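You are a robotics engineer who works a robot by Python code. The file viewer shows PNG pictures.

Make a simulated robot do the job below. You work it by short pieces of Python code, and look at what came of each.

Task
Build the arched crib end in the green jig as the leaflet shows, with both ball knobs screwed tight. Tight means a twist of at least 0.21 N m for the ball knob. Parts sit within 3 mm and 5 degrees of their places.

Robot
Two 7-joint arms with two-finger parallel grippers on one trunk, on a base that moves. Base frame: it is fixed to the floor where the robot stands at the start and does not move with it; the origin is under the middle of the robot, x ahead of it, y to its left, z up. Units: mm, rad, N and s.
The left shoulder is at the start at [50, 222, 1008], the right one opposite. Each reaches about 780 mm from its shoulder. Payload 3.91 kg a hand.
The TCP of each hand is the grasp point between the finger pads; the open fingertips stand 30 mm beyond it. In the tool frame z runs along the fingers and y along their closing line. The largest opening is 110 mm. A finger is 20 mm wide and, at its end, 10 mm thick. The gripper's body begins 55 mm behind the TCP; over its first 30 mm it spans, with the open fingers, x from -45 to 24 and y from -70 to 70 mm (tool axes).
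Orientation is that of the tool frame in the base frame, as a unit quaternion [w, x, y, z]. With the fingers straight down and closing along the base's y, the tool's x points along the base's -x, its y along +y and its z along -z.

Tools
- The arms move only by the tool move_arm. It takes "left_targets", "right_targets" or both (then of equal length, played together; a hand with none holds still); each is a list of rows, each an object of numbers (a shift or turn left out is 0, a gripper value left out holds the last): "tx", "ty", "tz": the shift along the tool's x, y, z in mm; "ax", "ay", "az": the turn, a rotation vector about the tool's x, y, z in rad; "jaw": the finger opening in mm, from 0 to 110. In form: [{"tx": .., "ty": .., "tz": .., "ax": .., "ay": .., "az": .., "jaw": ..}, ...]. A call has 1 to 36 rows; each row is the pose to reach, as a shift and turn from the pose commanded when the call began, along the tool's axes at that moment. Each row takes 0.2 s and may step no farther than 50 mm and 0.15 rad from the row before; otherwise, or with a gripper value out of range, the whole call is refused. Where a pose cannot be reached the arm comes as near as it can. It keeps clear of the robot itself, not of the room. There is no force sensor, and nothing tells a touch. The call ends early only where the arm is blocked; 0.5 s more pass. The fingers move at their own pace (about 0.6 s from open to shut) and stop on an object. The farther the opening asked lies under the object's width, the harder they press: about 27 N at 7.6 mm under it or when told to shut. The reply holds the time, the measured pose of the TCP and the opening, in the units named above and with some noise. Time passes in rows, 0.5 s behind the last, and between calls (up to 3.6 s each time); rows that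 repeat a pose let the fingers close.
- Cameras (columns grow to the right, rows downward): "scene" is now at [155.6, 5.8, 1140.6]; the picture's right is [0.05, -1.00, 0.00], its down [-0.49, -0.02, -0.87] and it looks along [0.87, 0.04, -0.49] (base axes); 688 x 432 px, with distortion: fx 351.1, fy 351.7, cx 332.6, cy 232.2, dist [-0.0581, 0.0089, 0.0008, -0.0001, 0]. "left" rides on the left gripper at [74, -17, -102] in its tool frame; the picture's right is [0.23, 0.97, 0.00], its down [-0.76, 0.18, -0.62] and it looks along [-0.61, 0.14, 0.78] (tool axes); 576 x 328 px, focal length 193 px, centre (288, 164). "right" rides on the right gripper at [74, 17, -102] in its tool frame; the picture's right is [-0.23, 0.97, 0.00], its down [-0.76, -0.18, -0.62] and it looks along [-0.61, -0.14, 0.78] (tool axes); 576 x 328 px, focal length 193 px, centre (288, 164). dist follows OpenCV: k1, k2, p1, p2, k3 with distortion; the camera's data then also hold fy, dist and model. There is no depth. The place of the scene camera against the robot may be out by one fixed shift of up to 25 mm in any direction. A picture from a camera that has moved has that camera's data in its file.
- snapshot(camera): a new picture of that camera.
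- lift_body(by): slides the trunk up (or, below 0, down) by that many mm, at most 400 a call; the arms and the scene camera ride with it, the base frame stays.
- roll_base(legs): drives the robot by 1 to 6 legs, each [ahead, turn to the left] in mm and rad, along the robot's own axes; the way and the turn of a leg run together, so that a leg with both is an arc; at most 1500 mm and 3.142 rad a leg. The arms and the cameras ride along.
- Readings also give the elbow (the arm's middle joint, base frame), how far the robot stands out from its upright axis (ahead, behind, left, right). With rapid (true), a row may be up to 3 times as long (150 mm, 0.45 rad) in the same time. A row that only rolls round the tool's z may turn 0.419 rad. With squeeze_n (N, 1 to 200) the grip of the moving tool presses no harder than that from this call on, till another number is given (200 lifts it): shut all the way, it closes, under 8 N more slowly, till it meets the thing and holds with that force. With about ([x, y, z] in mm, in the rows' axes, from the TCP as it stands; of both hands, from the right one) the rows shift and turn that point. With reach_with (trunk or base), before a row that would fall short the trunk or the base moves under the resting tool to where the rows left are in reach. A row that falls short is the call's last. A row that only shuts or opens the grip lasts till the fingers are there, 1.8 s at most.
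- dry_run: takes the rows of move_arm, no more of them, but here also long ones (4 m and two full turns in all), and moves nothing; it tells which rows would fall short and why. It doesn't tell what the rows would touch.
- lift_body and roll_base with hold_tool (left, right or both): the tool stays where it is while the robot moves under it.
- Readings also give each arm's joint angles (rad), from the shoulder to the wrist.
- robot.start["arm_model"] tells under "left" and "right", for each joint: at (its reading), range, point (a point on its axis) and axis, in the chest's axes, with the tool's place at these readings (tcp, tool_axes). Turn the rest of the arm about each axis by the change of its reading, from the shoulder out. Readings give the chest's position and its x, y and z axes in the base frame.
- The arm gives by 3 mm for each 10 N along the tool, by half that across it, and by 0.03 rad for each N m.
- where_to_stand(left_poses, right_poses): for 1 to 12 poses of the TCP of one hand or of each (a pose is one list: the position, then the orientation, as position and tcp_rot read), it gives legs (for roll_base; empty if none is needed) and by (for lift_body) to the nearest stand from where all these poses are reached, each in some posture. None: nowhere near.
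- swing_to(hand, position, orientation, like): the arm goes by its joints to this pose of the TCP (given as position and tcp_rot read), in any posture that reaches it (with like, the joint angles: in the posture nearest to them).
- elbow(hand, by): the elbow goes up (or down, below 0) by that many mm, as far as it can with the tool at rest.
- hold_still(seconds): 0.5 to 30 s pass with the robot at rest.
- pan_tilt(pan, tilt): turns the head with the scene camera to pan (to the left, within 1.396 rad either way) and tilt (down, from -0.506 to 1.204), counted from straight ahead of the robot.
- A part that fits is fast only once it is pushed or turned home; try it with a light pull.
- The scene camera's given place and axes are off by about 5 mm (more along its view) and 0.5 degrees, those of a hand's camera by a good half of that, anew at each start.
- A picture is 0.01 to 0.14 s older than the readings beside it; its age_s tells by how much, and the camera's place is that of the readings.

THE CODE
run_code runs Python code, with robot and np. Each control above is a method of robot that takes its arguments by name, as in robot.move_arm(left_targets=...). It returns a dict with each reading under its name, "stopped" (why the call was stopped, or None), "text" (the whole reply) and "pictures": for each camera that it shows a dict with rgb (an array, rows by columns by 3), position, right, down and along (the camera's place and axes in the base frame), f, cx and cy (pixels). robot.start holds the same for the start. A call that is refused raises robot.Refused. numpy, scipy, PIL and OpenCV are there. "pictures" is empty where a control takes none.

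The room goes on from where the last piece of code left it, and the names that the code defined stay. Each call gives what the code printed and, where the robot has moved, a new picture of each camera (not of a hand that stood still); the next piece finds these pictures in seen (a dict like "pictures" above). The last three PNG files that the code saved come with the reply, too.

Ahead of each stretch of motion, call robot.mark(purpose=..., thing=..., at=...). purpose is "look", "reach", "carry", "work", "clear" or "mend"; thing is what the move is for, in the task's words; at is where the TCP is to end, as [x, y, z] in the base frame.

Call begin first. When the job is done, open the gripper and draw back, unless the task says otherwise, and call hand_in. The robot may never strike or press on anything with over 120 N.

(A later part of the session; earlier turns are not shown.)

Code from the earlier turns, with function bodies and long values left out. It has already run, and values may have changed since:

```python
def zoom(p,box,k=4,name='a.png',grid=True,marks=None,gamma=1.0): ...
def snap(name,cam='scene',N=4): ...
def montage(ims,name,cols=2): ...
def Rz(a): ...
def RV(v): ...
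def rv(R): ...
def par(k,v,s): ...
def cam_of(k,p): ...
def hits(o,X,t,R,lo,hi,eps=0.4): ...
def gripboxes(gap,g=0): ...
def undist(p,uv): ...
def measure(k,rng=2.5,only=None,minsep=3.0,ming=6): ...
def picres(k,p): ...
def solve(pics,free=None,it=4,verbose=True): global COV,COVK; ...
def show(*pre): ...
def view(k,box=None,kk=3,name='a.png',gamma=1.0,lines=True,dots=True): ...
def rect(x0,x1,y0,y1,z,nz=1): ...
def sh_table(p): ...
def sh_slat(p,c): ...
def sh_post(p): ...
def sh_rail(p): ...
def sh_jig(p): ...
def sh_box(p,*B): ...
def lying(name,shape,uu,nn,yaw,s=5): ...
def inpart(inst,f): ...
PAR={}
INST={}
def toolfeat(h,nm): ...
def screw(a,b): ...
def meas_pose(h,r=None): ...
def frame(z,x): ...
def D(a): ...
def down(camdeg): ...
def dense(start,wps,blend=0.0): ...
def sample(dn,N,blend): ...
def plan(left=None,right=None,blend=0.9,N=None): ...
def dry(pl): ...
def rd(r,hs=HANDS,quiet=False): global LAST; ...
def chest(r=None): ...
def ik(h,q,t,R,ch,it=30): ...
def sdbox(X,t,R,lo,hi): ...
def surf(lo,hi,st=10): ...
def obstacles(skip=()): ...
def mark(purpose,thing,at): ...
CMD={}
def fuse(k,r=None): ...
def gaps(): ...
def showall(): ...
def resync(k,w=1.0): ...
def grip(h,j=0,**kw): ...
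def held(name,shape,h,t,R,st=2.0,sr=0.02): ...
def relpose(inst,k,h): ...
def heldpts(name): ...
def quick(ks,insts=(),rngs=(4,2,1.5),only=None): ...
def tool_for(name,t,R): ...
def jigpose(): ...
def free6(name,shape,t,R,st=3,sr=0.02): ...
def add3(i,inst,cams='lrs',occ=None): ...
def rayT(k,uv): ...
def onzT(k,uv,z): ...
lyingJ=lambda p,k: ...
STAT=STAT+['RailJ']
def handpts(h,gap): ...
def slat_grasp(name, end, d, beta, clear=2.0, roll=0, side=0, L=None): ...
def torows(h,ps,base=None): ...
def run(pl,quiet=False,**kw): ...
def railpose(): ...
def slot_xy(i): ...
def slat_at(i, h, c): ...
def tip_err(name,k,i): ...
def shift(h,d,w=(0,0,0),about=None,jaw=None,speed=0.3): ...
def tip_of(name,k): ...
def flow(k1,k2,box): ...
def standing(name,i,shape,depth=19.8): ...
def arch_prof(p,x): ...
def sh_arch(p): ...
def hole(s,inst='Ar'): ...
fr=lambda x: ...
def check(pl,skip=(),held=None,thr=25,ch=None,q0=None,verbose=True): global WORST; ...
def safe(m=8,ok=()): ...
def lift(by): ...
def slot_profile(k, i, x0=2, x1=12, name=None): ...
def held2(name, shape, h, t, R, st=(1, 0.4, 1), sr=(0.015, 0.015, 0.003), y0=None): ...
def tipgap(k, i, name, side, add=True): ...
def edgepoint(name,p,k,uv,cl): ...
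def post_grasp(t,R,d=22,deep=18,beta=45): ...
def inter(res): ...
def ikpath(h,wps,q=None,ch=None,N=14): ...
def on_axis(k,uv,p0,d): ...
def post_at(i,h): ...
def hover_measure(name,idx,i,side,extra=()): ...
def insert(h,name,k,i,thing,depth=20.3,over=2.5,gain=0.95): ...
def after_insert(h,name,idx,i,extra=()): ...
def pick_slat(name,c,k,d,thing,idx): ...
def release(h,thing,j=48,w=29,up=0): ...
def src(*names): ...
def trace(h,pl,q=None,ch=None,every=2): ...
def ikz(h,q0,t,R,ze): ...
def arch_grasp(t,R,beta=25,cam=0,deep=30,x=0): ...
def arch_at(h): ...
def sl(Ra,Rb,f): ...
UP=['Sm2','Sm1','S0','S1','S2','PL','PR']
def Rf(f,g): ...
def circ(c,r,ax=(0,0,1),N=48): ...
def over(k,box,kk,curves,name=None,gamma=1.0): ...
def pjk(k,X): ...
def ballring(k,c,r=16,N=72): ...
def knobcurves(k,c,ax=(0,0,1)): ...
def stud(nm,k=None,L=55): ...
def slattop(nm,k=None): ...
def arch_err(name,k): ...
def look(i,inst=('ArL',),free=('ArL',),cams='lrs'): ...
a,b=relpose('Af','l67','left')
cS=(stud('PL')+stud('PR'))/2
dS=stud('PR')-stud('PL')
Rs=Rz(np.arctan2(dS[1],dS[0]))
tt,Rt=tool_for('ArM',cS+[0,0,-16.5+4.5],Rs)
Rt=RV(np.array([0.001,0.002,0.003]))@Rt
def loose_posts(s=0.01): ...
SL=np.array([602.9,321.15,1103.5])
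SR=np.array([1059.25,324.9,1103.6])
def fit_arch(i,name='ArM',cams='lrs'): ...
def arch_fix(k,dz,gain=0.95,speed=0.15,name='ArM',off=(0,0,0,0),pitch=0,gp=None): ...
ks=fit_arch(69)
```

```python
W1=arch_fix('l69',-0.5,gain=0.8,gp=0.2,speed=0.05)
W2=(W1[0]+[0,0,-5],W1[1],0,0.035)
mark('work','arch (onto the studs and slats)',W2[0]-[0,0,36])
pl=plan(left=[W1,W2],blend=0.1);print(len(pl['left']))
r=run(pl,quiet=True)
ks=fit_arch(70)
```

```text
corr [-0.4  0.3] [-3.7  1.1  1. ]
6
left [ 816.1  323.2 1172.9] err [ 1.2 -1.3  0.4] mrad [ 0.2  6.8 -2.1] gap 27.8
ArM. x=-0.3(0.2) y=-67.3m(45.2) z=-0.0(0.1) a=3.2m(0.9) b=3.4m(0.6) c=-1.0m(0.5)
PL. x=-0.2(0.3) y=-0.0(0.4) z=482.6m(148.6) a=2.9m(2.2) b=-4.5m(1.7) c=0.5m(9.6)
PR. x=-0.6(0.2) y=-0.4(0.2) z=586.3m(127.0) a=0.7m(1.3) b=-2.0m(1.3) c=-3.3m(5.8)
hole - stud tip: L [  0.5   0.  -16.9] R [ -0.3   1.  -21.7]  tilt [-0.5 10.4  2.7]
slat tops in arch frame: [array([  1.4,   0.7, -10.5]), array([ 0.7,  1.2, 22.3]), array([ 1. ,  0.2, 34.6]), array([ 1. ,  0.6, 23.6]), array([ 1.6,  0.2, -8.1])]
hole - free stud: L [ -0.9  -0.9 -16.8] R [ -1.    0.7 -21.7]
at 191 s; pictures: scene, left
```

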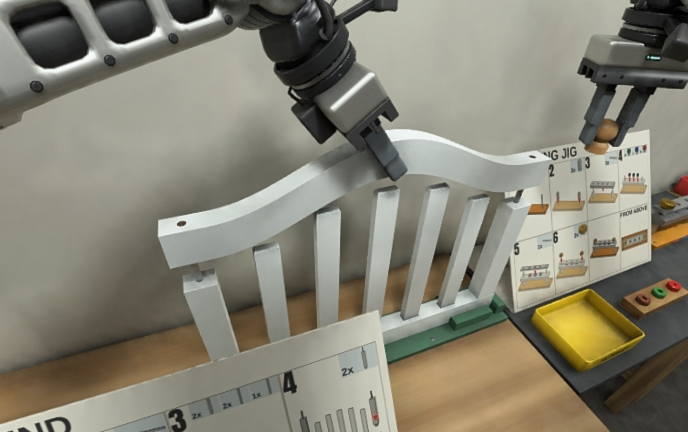

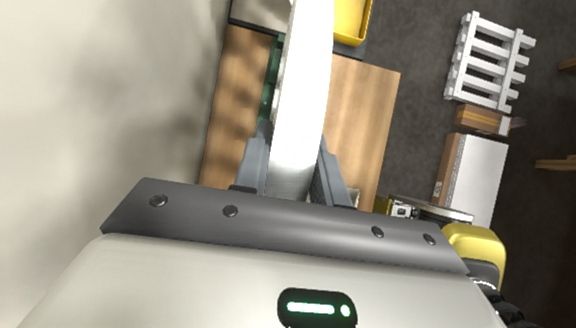

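```python
for a_,s in zip('xyzabc',(0.4,0.15,0.3,0.0015,0.0025,0.0008)): par('ArM.'+a_,PAR['ArM.'+a_],s)
t,R=INST['ArM'][1](PAR,'l70')
W=shift('left',[-0.5,0.2,1.2],[0,0.016,-0.001],t,speed=0.06)
mark('mend','arch (centre the left hole on its stud)',W[0])
r=run(plan(left=[W]),quiet=True)
ks=fit_arch(71)
```

```text
left [ 816.1  323.3 1173.9] err [ 0.3 -1.4 -0. ] mrad [-0.8 -7.5 -1.4] gap 27.8
ArM. x=-0.1(0.3) y=-103.6m(44.9) z=-0.2(0.1) a=2.9m(0.9) b=7.2m(0.7) c=-0.7m(0.5)
PL. x=-0.1(0.3) y=-0.0(0.4) z=485.1m(148.7) a=3.0m(2.3) b=0.2m(1.8) c=-2.6m(9.6)
PR. x=-0.6(0.2) y=-0.4(0.2) z=536.6m(129.9) a=0.0m(1.4) b=-2.0m(1.3) c=-3.8m(5.9)
hole - stud tip: L [ -0.8   0.1 -15.3] R [ -0.3   1.1 -21.6]  tilt [-2.6 13.7  3.1]
slat tops in arch frame: [array([  1.5,   0.6, -11.8]), array([ 0.7,  1. , 21.2]), array([ 0.9,  0. , 33.8]), array([ 0.9,  0.4, 23. ]), array([ 1.7,  0. , -8.5])]
hole - free stud: L [ -0.9  -0.8 -15.2] R [ -1.1   0.9 -21.6]
at 192 s; pictures: scene
```

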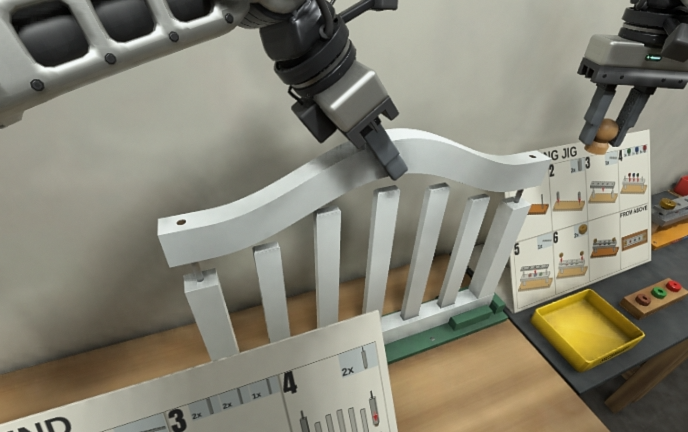

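```python
W=arch_fix('l71',0.2,gain=0.8,gp=0.0,speed=0.05,off=(0,0.2,0,0.6))
r=run(plan(left=[W]),quiet=True)
ks=fit_arch(72)
```

```text
corr [0.8 0.3] [ 2.1 -0.  -2.4]
left [ 816.7  323.5 1174.2] err [ 0.1 -1.3  0.1] mrad [-3.7 -7.3  3.6] gap 27.8
ArM. x=-0.1(0.3) y=-50.8m(45.4) z=0.1(0.1) a=2.9m(0.9) b=7.9m(0.7) c=-0.8m(0.5)
PL. x=-0.2(0.3) y=-0.0(0.4) z=481.2m(149.1) a=2.2m(2.3) b=0.5m(1.8) c=-5.9m(10.4)
PR. x=-0.5(0.2) y=-0.3(0.2) z=572.9m(125.1) a=-0.8m(1.3) b=-0.8m(1.3) c=-3.6m(5.4)
hole - stud tip: L [ -0.3   0.2 -14.7] R [ -0.2   1.2 -21.3]  tilt [-2.3 14.3  3.2]
slat tops in arch frame: [array([  0.9,   0.3, -12.4]), array([ 0.2,  0.7, 20.7]), array([ 0.3, -0.3, 33.3]), array([ 0.4,  0. , 22.6]), array([ 1.1, -0.3, -8.8])]
hole - free stud: L [ -0.4  -0.5 -14.6] R [ -0.6   1.3 -21.3]
at 192 s; pictures: scene
```

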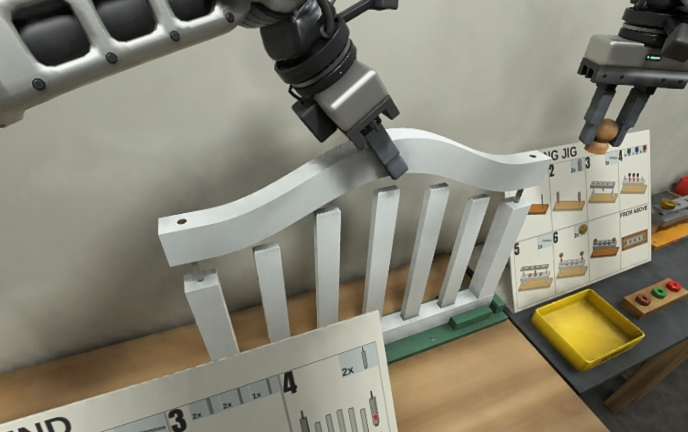

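```python
t,R=INST['ArM'][1](PAR,'l72')
W1=shift('left',[0.55,0.25,-1.0],[0.001,-0.002,-0.001],t,speed=0.03)
W2=(W1[0]+[0,0,-5.5],W1[1],0,0.035)
mark('work','arch (onto the studs and slats)',W2[0]-[0,0,32])
r=run(plan(left=[W1,W2],blend=0.1),quiet=True)
ks=fit_arch(73)
```

```text
left [ 817.3  323.9 1166.7] err [ 0.3 -1.1 -0.9] mrad [-4.4 -5.9  3.7] gap 27.8
ArM. x=-0.4(0.3) y=-69.5m(45.5) z=-0.2(0.1) a=3.3m(0.9) b=6.4m(0.7) c=-1.3m(0.5)
PL. x=-0.1(0.3) y=-0.0(0.4) z=471.9m(149.1) a=2.3m(2.3) b=-0.5m(1.8) c=2.0m(10.7)
PR. x=-0.5(0.2) y=-0.3(0.2) z=551.3m(127.9) a=-2.7m(1.4) b=-0.9m(1.3) c=-4.8m(5.8)
hole - stud tip: L [  0.2   0.9 -21.6] R [  0.2   1.1 -27.8]  tilt [-1.5 13.4  2.8]
slat tops in arch frame: [array([ 0.5, -0.4, -5.5]), array([-0.3,  0.1, 27.4]), array([-0.1, -0.9, 40. ]), array([-0.1, -0.5, 29.2]), array([ 0.7, -0.9, -2.3])]
hole - free stud: L [  0.    0.2 -21.5] R [ -0.2   1.8 -27.8]
at 194 s; pictures: scene, left
```

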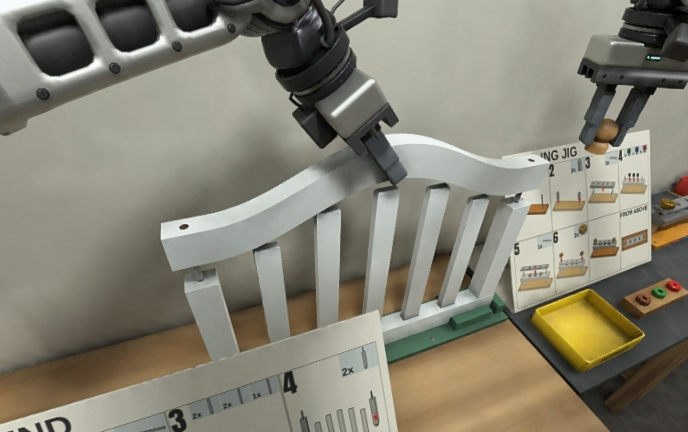

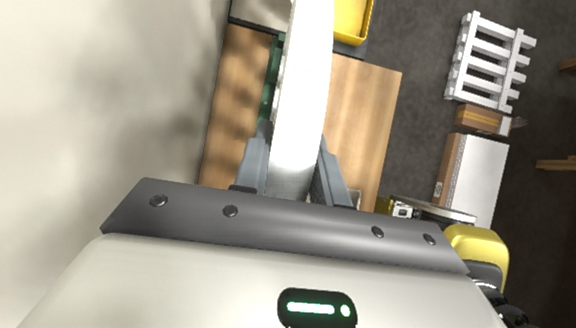

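```python
t,R=INST['ArM'][1](PAR,'l73')
W=shift('left',[0.0,-0.2,-11.0],[0.001,-0.0105,-0.001],t,speed=0.08)
r=run(plan(left=[W]),quiet=True)
for a_,s in zip('xyzabc',(0.4,0.15,0.3,0.0015,0.0025,0.0008)): par('ArM.'+a_,PAR['ArM.'+a_],s)
ks=fit_arch(74);view('s74',(130,80,600,340),kk=3,name='a.png')
```

```text
left [ 817.1  324.3 1155.2] err [ 1.1 -0.4 -1.3] mrad [ 1.9  0.8 -2.4] gap 27.8
ArM. x=-0.6(0.3) y=-76.2m(45.4) z=-0.1(0.1) a=3.2m(0.9) b=7.2m(0.7) c=-1.1m(0.5)
PL. x=0.0(0.3) y=-0.0(0.4) z=459.6m(149.3) a=-2.0m(2.5) b=-0.1m(1.8) c=-5.7m(12.2)
PR. x=-0.7(0.2) y=-0.5(0.2) z=680.7m(131.4) a=-1.6m(1.6) b=0.5m(1.4) c=-2.7m(6.1)
hole - stud tip: L [ -0.2   1.8 -33.7] R [ -0.2  -0.3 -38.2]  tilt [ 4.   9.3 -6. ]
slat tops in arch frame: [array([ 0.6, -1.7,  6.3]), array([-0.1, -0.4, 38.9]), array([ 0.2, -0.7, 51.2]), array([ 0.2,  0.3, 40.1]), array([0.8, 0.5, 8.3])]
hole - free stud: L [ -0.2   2.2 -33.7] R [ -0.4  -0.2 -38. ]
at 196 s; pictures: scene, left, a.png
```

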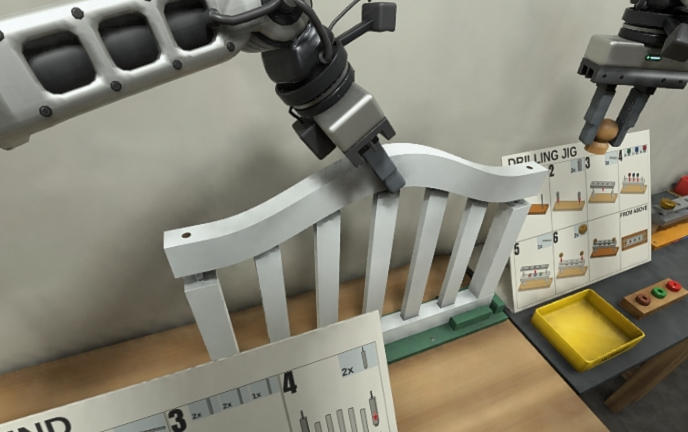

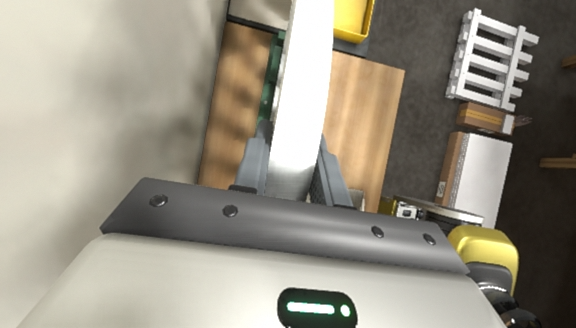

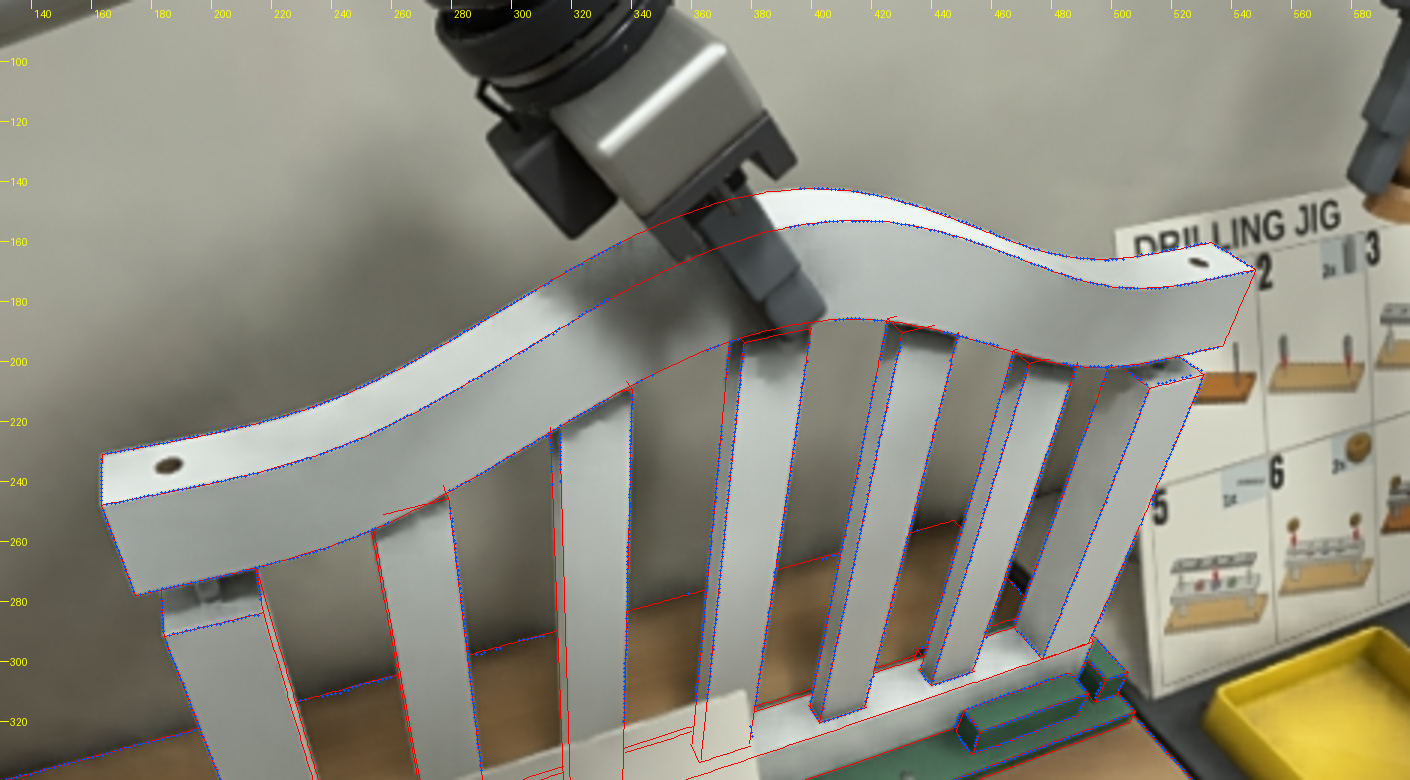

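```python
t,R=INST['ArM'][1](PAR,'l74')
W=shift('left',[0.2,-0.4,-10.0],[-0.001,-0.005,0.003],t,speed=0.05)
r=run(plan(left=[W]),quiet=True)
for a_,s in zip('xyzabc',(0.5,0.15,0.5,0.002,0.004,0.001)): par('ArM.'+a_,PAR['ArM.'+a_],s)
ks=fit_arch(75);view('s75',(130,80,600,340),kk=3,name='a.png')
```

```text
left [ 818.5  323.1 1151.9] err [ 2.7 -1.3  5.5] mrad [ 0.3  1.4 -5.5] gap 27.8
ArM. x=-1.3(0.3) y=-38.0m(48.8) z=-0.4(0.2) a=3.4m(1.0) b=33.6m(0.8) c=-0.6m(0.5)
PL. x=0.0(0.3) y=-0.1(0.4) z=446.7m(149.3) a=4.8m(2.5) b=-4.0m(1.8) c=3.8m(12.0)
PR. x=-0.5(0.2) y=-0.4(0.2) z=566.2m(141.1) a=-0.3m(1.6) b=-6.3m(1.7) c=-0.2m(6.5)
hole - stud tip: L [ -0.6   1.9 -32.9] R [ -0.3  -0.6 -48. ]  tilt [ 2.7 32.8 -3.3]
slat tops in arch frame: [array([ 1.8, -0.1,  7.4]), array([ 0.4,  0.9, 41.8]), array([ 0.3,  0.5, 55.8]), array([ 0.6,  1.2, 46.4]), array([ 1.9,  1.2, 16.4])]
hole - free stud: L [ -1.6   0.4 -32.9] R [ -2.   -0.7 -47.9]
at 197 s; pictures: scene, left, a.png
```

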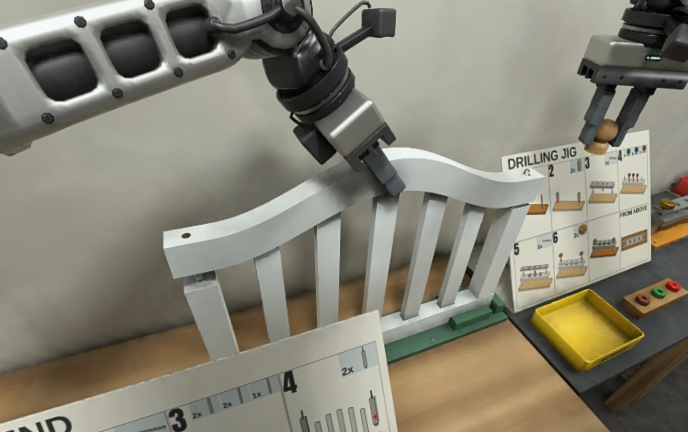

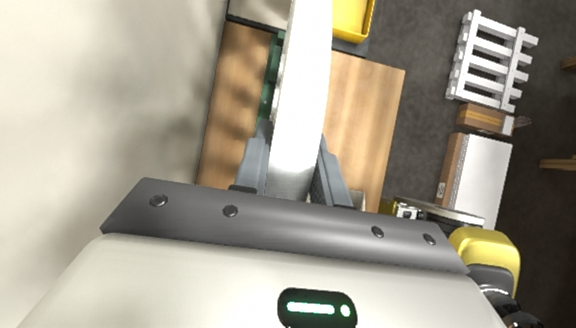

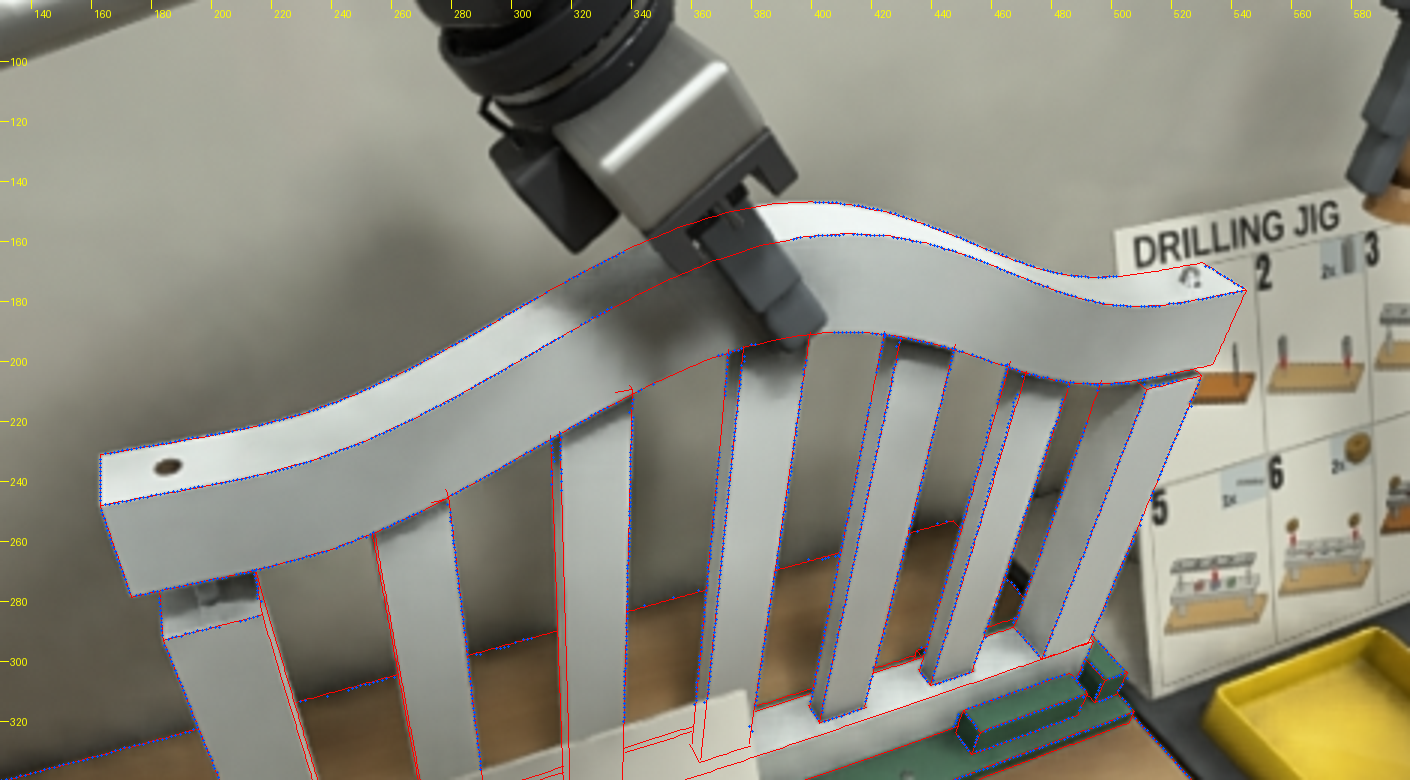

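```python
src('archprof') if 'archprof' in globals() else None
Rs=Rz(np.arctan2((SR-SL)[1],(SR-SL)[0]));cS=(SL+SR)/2
pit=0.015;dep=-34.6-165*pit
tt,Rt=tool_for('ArM',cS+[0.3,1.1,dep],RV(np.array([0.001,pit-0.001,0.002]))@Rs)
print(tt,CMD['left'][0],rv(Rt@CMD['left'][1].T)*1000)
mark('mend','arch (ease off and centre on the left short slat)',tt)
r=run(plan(left=[(tt,Rt,0,0.08)]),quiet=True)
for a_,s in zip('xyzabc',(0.6,0.15,0.5,0.002,0.006,0.001)): par('ArM.'+a_,PAR['ArM.'+a_],s)
ks=fit_arch(76);view('s76',(130,80,600,340),kk=3,name='a.png')
```

```text
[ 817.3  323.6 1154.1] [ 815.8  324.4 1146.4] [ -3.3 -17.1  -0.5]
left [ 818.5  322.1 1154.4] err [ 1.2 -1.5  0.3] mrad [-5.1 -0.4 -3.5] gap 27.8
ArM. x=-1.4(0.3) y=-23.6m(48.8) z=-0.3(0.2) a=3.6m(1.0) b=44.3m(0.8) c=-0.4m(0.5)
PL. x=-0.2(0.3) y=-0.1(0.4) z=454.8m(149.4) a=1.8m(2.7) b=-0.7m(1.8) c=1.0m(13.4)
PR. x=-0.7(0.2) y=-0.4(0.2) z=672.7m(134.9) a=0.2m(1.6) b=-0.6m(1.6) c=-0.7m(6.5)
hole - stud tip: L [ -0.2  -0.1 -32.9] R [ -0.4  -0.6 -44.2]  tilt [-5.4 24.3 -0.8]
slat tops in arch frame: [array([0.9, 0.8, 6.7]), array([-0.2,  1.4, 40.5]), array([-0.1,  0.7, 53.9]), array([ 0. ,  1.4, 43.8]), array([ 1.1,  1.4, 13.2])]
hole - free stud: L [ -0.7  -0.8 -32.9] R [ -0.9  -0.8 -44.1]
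at 198 s; pictures: scene, a.png
```

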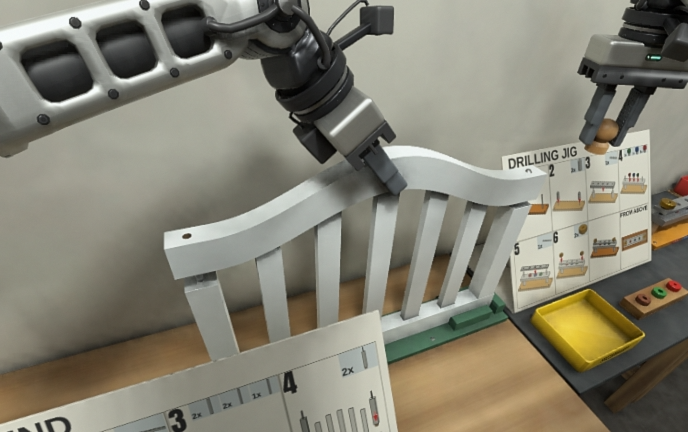

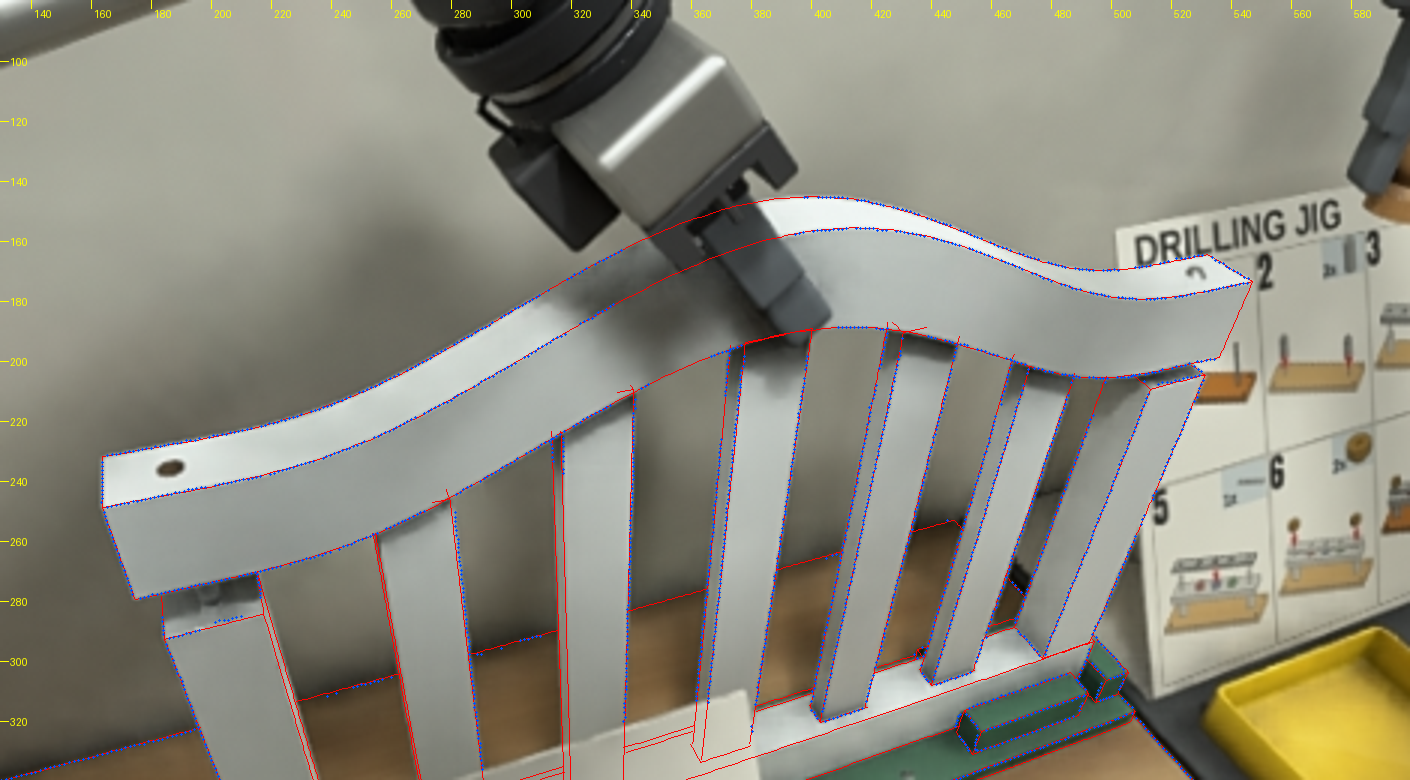

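```python
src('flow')
import copy
SAVE=dict(PAR)
for i in (65,73,74,75,76):
    loose_posts()
    for nme in UP[:5]:
        for a_ in 'ab': par(nme+'.'+a_,0,0.01)
        for a_ in 'xy': par(nme+'.'+a_,0,0.3)
        par(nme+'.z',0.1,0.1)
    dep={65:(2.2,3.3),73:(-21.6,-27.8),74:(-33.7,-38),75:(-32.9,-48),76:(-32.9,-44.1)}[i]
    free6('Af',('arch',),cS+[0,0,np.mean(dep)],RV(np.array([0,(dep[0]-dep[1])/456.5,0]))@Rs,st=3,sr=0.01)
    ks=add3(i,STAT+['Af'])
    for rng in (4,2,1.5,1.5):
        for k in ks: measure(k,rng)
        solve(ks,free=lambda x:x.startswith(tuple(k+'.' for k in ks)+('Af.',)+tuple(n+'.' for n in UP)),it=2,verbose=False)
    t,R=INST['Af'][1](PAR,None)
    print('==',i,'holes',t+R@[-PAR['arch.hx'],0,0]-SL,t+R@[PAR['arch.hx'],0,0]-SR,'rot',rv(R@Rs.T)*1000)
    print('   tops',[np.round(slattop(n)-slot_xy(j),1)[:2] for j,n in zip(range(-2,3),UP)],'studs',(stud('PL')-SL)[:2],(stud('PR')-SR)[:2])
print([round(PAR['arch.b%d'%j],2) for j in range(6)]);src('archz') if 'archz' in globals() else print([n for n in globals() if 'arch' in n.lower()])
montage([zoom(f's{i}',(160,225,300,320),k=5,name=None,gamma=0.7) for i in (73,74,75,76)],'a.png')
```

```text
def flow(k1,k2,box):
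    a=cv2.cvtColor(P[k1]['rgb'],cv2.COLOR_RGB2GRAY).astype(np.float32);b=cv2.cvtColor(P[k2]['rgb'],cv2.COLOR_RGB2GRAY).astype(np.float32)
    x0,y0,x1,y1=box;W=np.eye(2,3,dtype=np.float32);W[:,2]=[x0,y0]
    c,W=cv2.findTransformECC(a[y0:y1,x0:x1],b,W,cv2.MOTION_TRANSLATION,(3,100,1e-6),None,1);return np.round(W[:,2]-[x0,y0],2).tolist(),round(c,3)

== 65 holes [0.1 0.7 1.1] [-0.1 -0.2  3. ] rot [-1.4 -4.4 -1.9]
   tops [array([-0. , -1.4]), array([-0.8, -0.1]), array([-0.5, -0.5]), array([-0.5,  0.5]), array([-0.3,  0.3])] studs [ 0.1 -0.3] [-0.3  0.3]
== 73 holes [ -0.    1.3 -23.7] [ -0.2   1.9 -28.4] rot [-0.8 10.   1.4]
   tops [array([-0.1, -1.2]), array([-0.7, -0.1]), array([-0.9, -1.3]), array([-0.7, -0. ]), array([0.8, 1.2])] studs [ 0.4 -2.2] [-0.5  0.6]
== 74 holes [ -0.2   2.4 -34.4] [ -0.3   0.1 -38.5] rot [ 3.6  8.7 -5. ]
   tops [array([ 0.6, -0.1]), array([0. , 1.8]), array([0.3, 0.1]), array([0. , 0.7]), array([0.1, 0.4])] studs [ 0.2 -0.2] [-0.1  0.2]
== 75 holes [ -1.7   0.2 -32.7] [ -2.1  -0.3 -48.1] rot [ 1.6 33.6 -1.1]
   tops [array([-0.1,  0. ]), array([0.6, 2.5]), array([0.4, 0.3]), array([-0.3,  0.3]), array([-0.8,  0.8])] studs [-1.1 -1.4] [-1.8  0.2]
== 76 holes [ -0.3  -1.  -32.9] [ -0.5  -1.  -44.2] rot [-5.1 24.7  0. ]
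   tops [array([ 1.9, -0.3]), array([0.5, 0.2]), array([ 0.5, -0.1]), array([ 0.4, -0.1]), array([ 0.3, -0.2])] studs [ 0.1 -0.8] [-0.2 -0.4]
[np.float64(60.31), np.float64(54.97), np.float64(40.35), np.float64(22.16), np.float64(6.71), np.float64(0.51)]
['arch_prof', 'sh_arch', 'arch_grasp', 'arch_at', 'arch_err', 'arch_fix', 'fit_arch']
at 198 s; pictures: a.png
```

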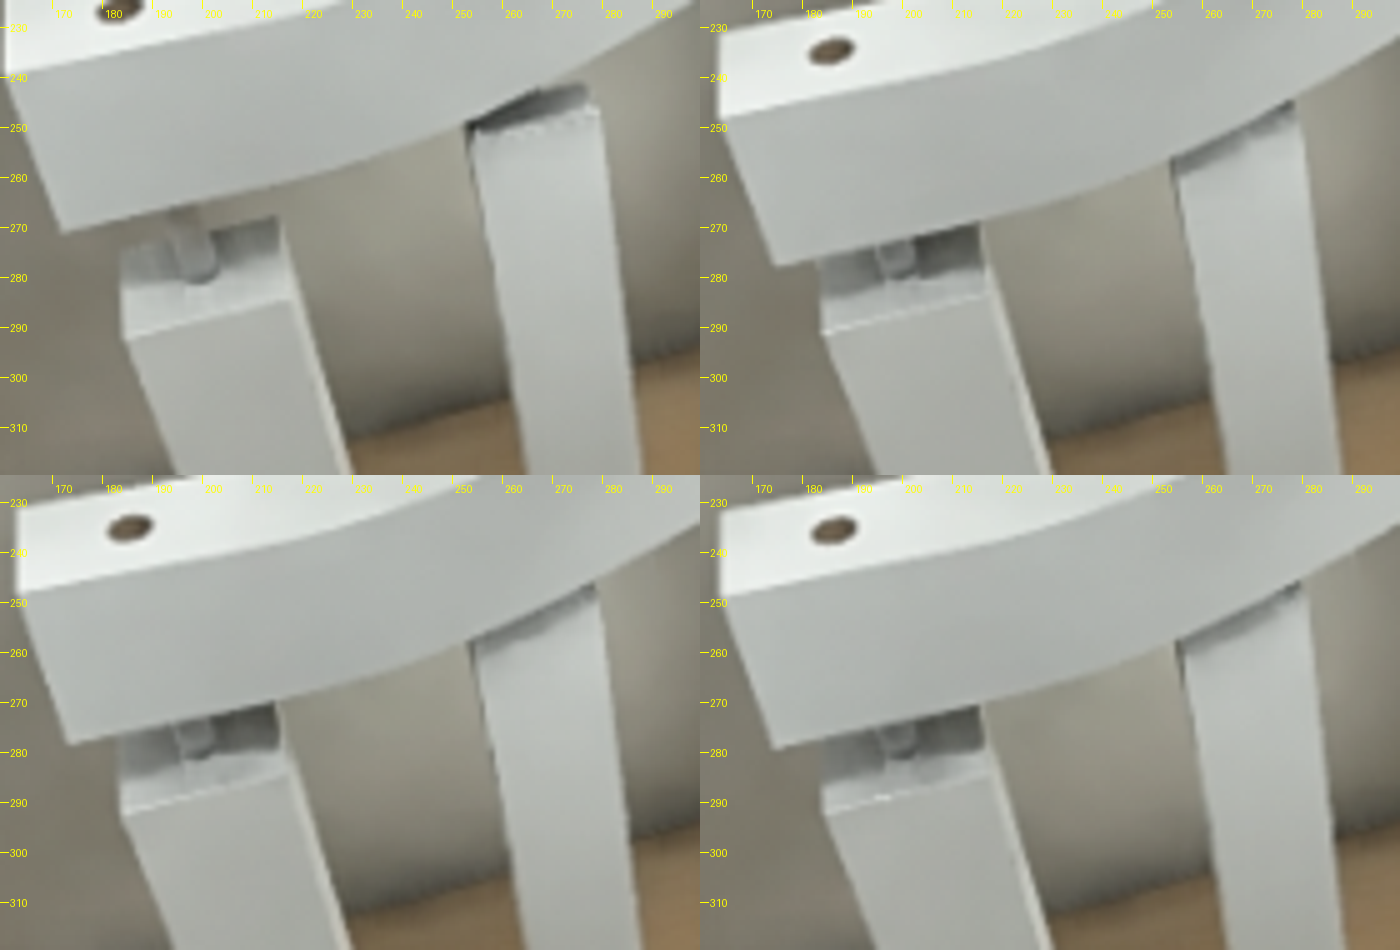

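```python
PAR.update({k:v for k,v in SAVE.items() if k.split('.')[0] in UP})
for nme in UP[:5]:
    for a_ in 'ab': par(nme+'.'+a_,0,0.0012)
    for a_ in 'xy': par(nme+'.'+a_,0,0.4)
# left hand camera's close view of this slat and the left post, from when both stood free
loose_posts(0.0015);ks=add3(53,[s for s in STAT if s not in('PR','S1')],cams='l');quick(ks,['Sm2','PL'],(2,1.5));print(slattop('Sm2')-slot_xy(-2),stud('PL')-slot_xy(-3),SL-slot_xy(-3))
t,R=INST['ArM'][1](PAR,'l76')
W=shift('left',[0.3,0.7,3.0],[0.003,0.002,0.0],t,speed=0.05)
r=run(plan(left=[W]),quiet=True)
for a_,s in zip('xyzabc',(0.6,0.15,0.5,0.002,0.006,0.001)): par('ArM.'+a_,PAR['ArM.'+a_],s)
ks=fit_arch(77)
def lean(ks,names):
    for nme in names:
        for a_ in 'ab': par(nme+'.'+a_,0,0.01)
    for rng in (3,1.5):
        for k in ks: measure(k,rng)
        solve(ks,free=lambda x:x.startswith(tuple(n+'.' for n in names)),it=2,verbose=False)
    print('   tops',{n:np.round(slattop(n)-slot_xy(UP.index(n)-2),1)[:2] for n in names})
    for nme in names:
        for a_ in 'ab': par(nme+'.'+a_,0,0.0012)
lean(ks,UP[:5]);montage([zoom(f's{i}',(160,225,300,320),k=5,name=None,gamma=0.7) for i in (76,77)],'a.png')
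```

```text
fit: {}
l53. x=108.3(nan) y=13.9(nan) z=57.7(nan) a=-50.5m(nan) b=47.5m(nan) c=-780.2m(nan)
Sm2. x=0.0(nan) y=0.0(nan) z=60.9m(nan) a=0.0m(nan) b=0.0m(nan) c=9.6m(nan)
PL. x=-0.1(nan) y=-0.1(nan) z=450.0m(nan) a=0.0m(nan) b=0.0m(nan) c=1.0m(nan)
[  0.    0.  227.2] [ -0.1  -0.1 255.3] [  0.    0.1 255.3]
left [ 819.7  323.  1156.8] err [ 1.9 -1.  -0.3] mrad [-6.8 -4.6 -4.1] gap 27.8
ArM. x=-1.1(0.3) y=-21.9m(49.2) z=-0.2(0.2) a=2.7m(1.0) b=45.4m(0.8) c=-0.2m(0.5)
PL. x=-0.1(0.3) y=-0.1(0.4) z=456.1m(149.3) a=3.7m(2.4) b=4.7m(1.8) c=-9.7m(10.6)
PR. x=-0.6(0.2) y=-0.5(0.2) z=702.1m(133.1) a=-1.6m(1.6) b=3.7m(1.4) c=0.5m(6.5)
hole - stud tip: L [  0.2   0.5 -29.2] R [  0.3  -0.5 -39.4]  tilt [-5.7 21.7 -0. ]
slat tops in arch frame: [array([-1.1,  0.6,  2.8]), array([-1.8,  0.4, 36.4]), array([-2. ,  0.3, 49.6]), array([-1.8,  0.4, 39.4]), array([-1.1,  0.5,  8.5])]
hole - free stud: L [  1.2  -0.7 -29.2] R [  1.   -0.4 -39.3]
   tops {'Sm2': array([-0.5, -2.7]), 'Sm1': array([ 0.1, -1.9]), 'S0': array([-0. , -0.1]), 'S1': array([0.7, 1.3]), 'S2': array([0.2, 0.2])}
at 199 s; pictures: scene, left, a.png
```

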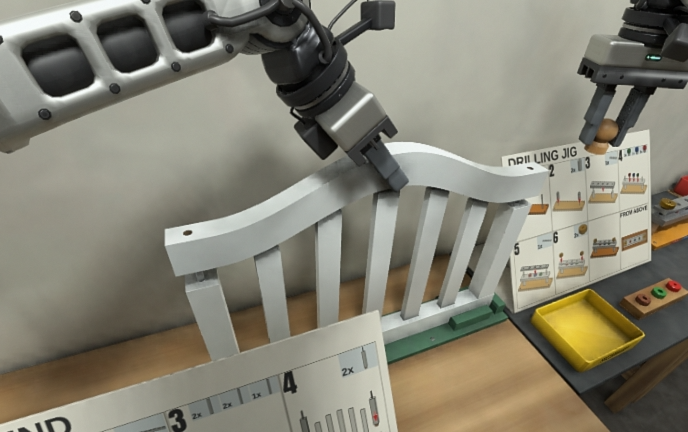

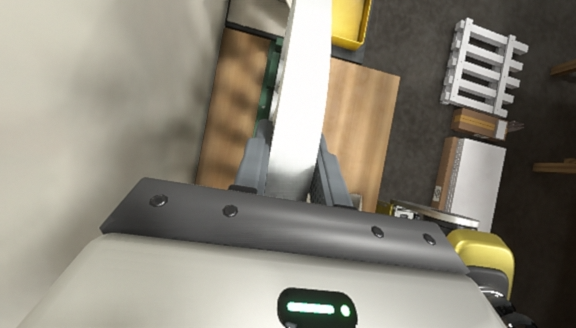

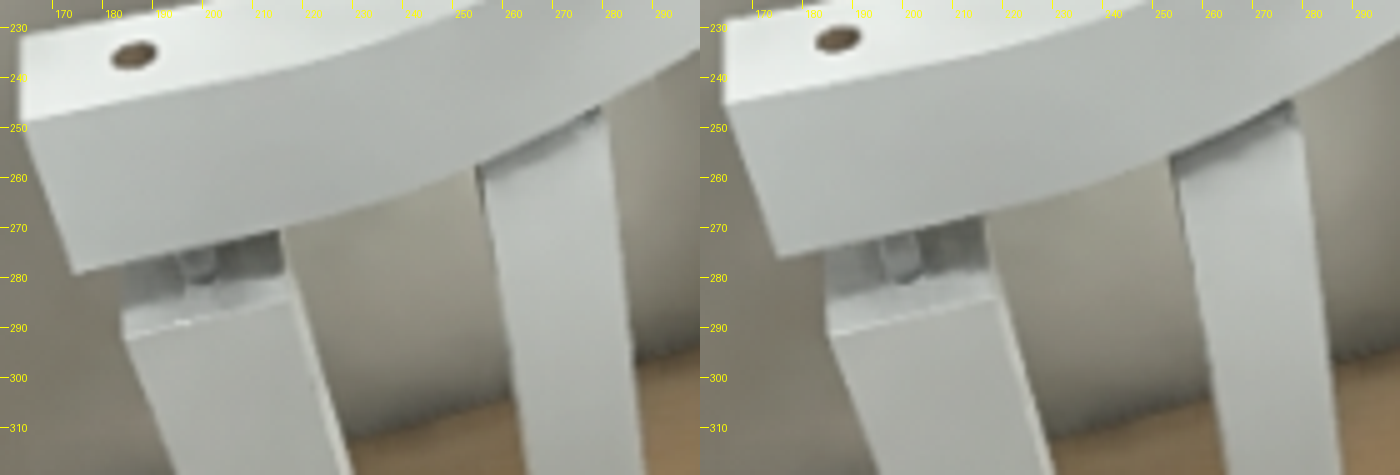

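```python
t,R=INST['ArM'][1](PAR,'l77')
W=shift('left',[-1.2,0.4,-1.0],[0.002,-0.002,0.0],t,speed=0.05)
r=run(plan(left=[W]),quiet=True)
for nme in UP[:5]:
    par(nme+'.x',0.1,0.3);par(nme+'.y',0.1,0.3)
for a_,s in zip('xyzabc',(0.6,0.15,0.5,0.002,0.006,0.001)): par('ArM.'+a_,PAR['ArM.'+a_],s)
ks=fit_arch(78)
montage([zoom(f's{i}',(240,195,350,275),k=7,name=None,gamma=0.7) for i in (73,78)],'a.png')
```

```text
left [ 816.4  322.2 1155.5] err [ 0.  -2.1 -0.6] mrad [-2.  -3.  -1.8] gap 27.8
ArM. x=-0.8(0.3) y=-54.1m(49.3) z=-0.6(0.2) a=3.3m(1.0) b=45.0m(0.8) c=-0.7m(0.5)
PL. x=-0.1(0.3) y=-0.1(0.4) z=451.0m(149.4) a=4.3m(2.5) b=0.2m(1.8) c=-4.1m(12.3)
PR. x=-0.7(0.2) y=-0.5(0.2) z=621.8m(129.5) a=-3.1m(1.5) b=0.6m(1.4) c=3.2m(6.2)
hole - stud tip: L [ -0.4   1.  -30.9] R [ -0.5  -0.8 -40.5]  tilt [ 2.3 20.6 -0.7]
slat tops in arch frame: [array([0.7, 0.3, 4.5]), array([ 0. ,  0.5, 37.8]), array([-0.2,  0.6, 51.1]), array([ 0. ,  0.6, 40.6]), array([0.7, 0.6, 9.7])]
hole - free stud: L [ -0.5  -0.3 -30.9] R [ -0.7  -0.3 -40.4]
at 200 s; pictures: scene, a.png
```

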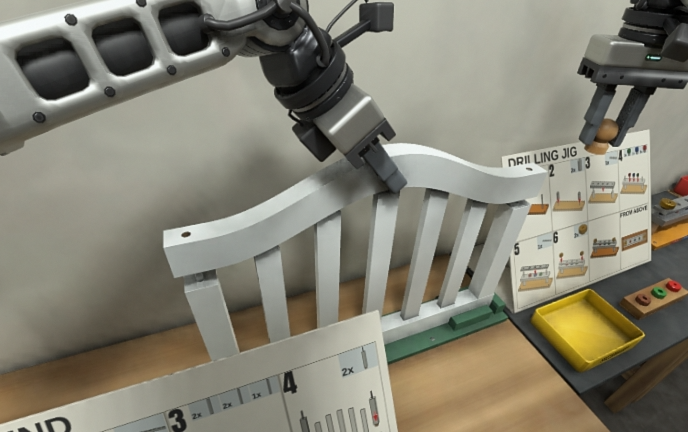

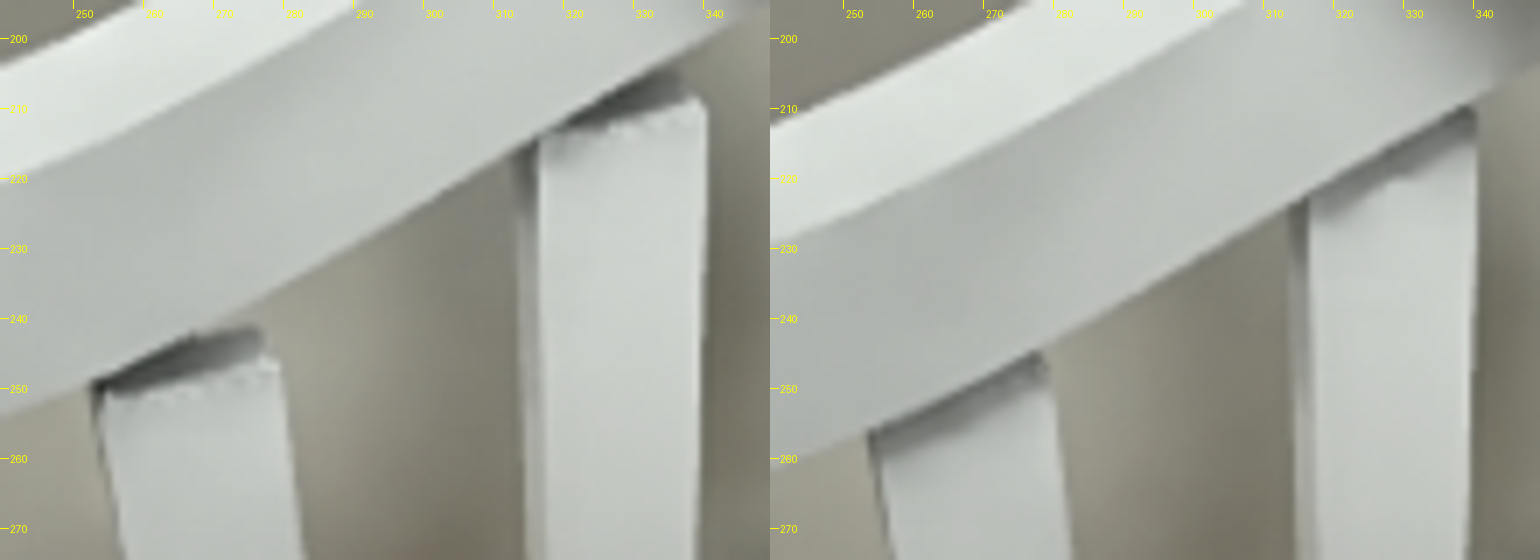

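```python
t,R=INST['ArM'][1](PAR,'l78')
W=shift('left',[0.2,0.2,-5.0],[0.0,-0.006,0.0],t,speed=0.035)
mark('work','arch (onto the studs and slats)',W[0]-[0,0,14])
r=run(plan(left=[W]),quiet=True)
for a_,s in zip('xyzabc',(0.6,0.15,0.5,0.002,0.008,0.001)): par('ArM.'+a_,PAR['ArM.'+a_],s)
ks=fit_arch(79);view('s79',(130,80,600,340),kk=3,name='a.png')
```

```text
left [ 817.5  323.  1150.1] err [ 1.4 -1.5 -0.9] mrad [-2.   3.  -1.8] gap 27.8
ArM. x=-1.0(0.3) y=-89.5m(48.8) z=-0.7(0.2) a=2.9m(1.0) b=44.3m(0.8) c=-0.6m(0.6)
PL. x=-0.1(0.3) y=-0.1(0.4) z=454.4m(149.4) a=2.5m(2.7) b=0.0m(1.8) c=12.5m(14.0)
PR. x=-0.6(0.2) y=-0.7(0.2) z=666.6m(133.2) a=-3.7m(1.5) b=0.0m(1.7) c=3.1m(6.4)
hole - stud tip: L [ -0.4   1.2 -36.2] R [ -0.5  -0.1 -45.3]  tilt [ 2.1 19.6 -0.6]
slat tops in arch frame: [array([ 0.7, -0.3,  9.6]), array([ 0.1, -0.2, 42.9]), array([-0.2, -0.1, 56.1]), array([ 0. , -0.1, 45.5]), array([ 0.7, -0.1, 14.5])]
hole - free stud: L [ -0.6   0.4 -36.2] R [ -0.8   0.4 -45.2]
at 201 s; pictures: scene, left, a.png
```

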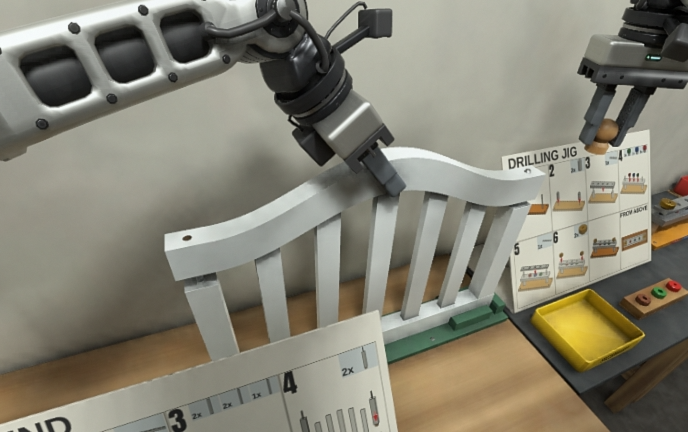

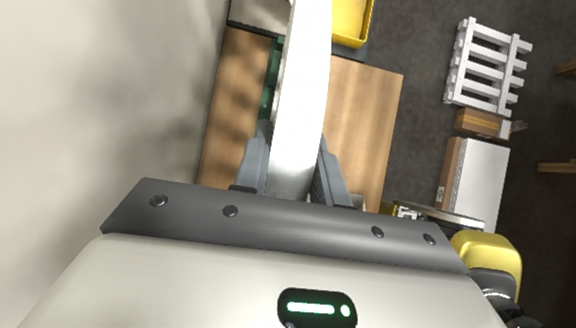

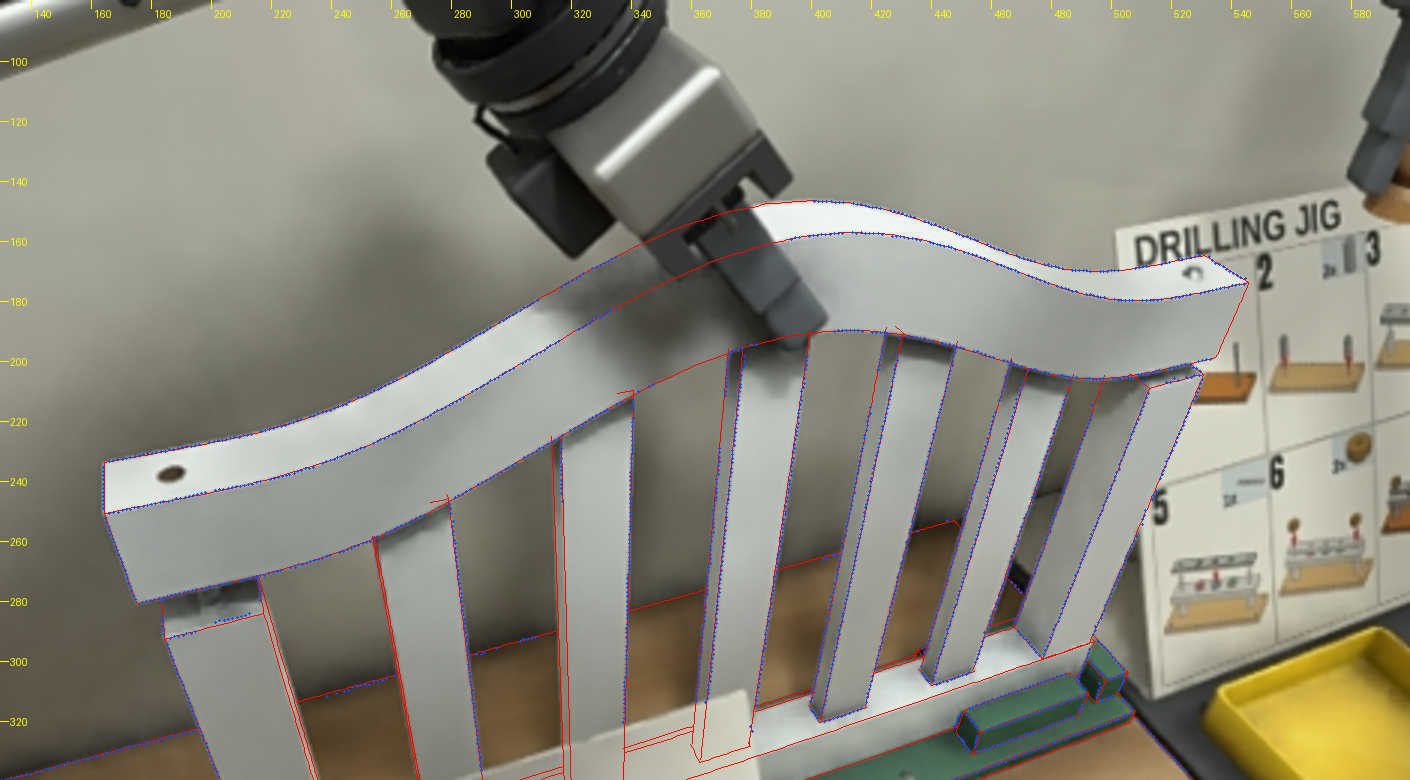

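```python
t,R=INST['ArM'][1](PAR,'l79')
W=shift('left',[0.1,-0.1,-9.0],[0.0,-0.012,0.0],t+[0,0,40],speed=0.045)
r=run(plan(left=[W]),quiet=True)
for a_,s in zip('xyzabc',(0.6,0.15,0.5,0.002,0.008,0.001)): par('ArM.'+a_,PAR['ArM.'+a_],s)
ks=fit_arch(80);view('s80',(130,80,600,340),kk=3,name='a.png')
```

```text
left [ 817.7  323.7 1142.2] err [ 2.1 -0.7  0.3] mrad [-0.5 -3.9 -2.7] gap 27.8
ArM. x=-1.3(0.3) y=-83.5m(49.6) z=-0.4(0.2) a=2.1m(1.0) b=44.2m(0.8) c=-0.3m(0.6)
PL. x=-0.2(0.3) y=-0.1(0.4) z=450.0m(150.0) a=0.0m(9.8) b=-0.0m(3.1) c=-1.5m(19.2)
PR. x=-0.5(0.2) y=-0.4(0.2) z=481.7m(145.8) a=0.2m(1.7) b=-1.0m(1.7) c=-2.8m(6.5)
hole - stud tip: L [  0.3   0.3 -49.6] R [  0.4   0.6 -50.9]  tilt [ 3.1  2.7 -0.1]
slat tops in arch frame: [array([ 0.2, -0. , 21.7]), array([ 0.1,  0.1, 53.8]), array([ 0.1,  0.1, 65.7]), array([ 0.1,  0.1, 53.9]), array([ 0.2,  0. , 21.6])]
hole - free stud: L [  0.1   0.1 -49.6] R [ -0.    0.4 -51. ]
at 202 s; pictures: scene, left, a.png
```

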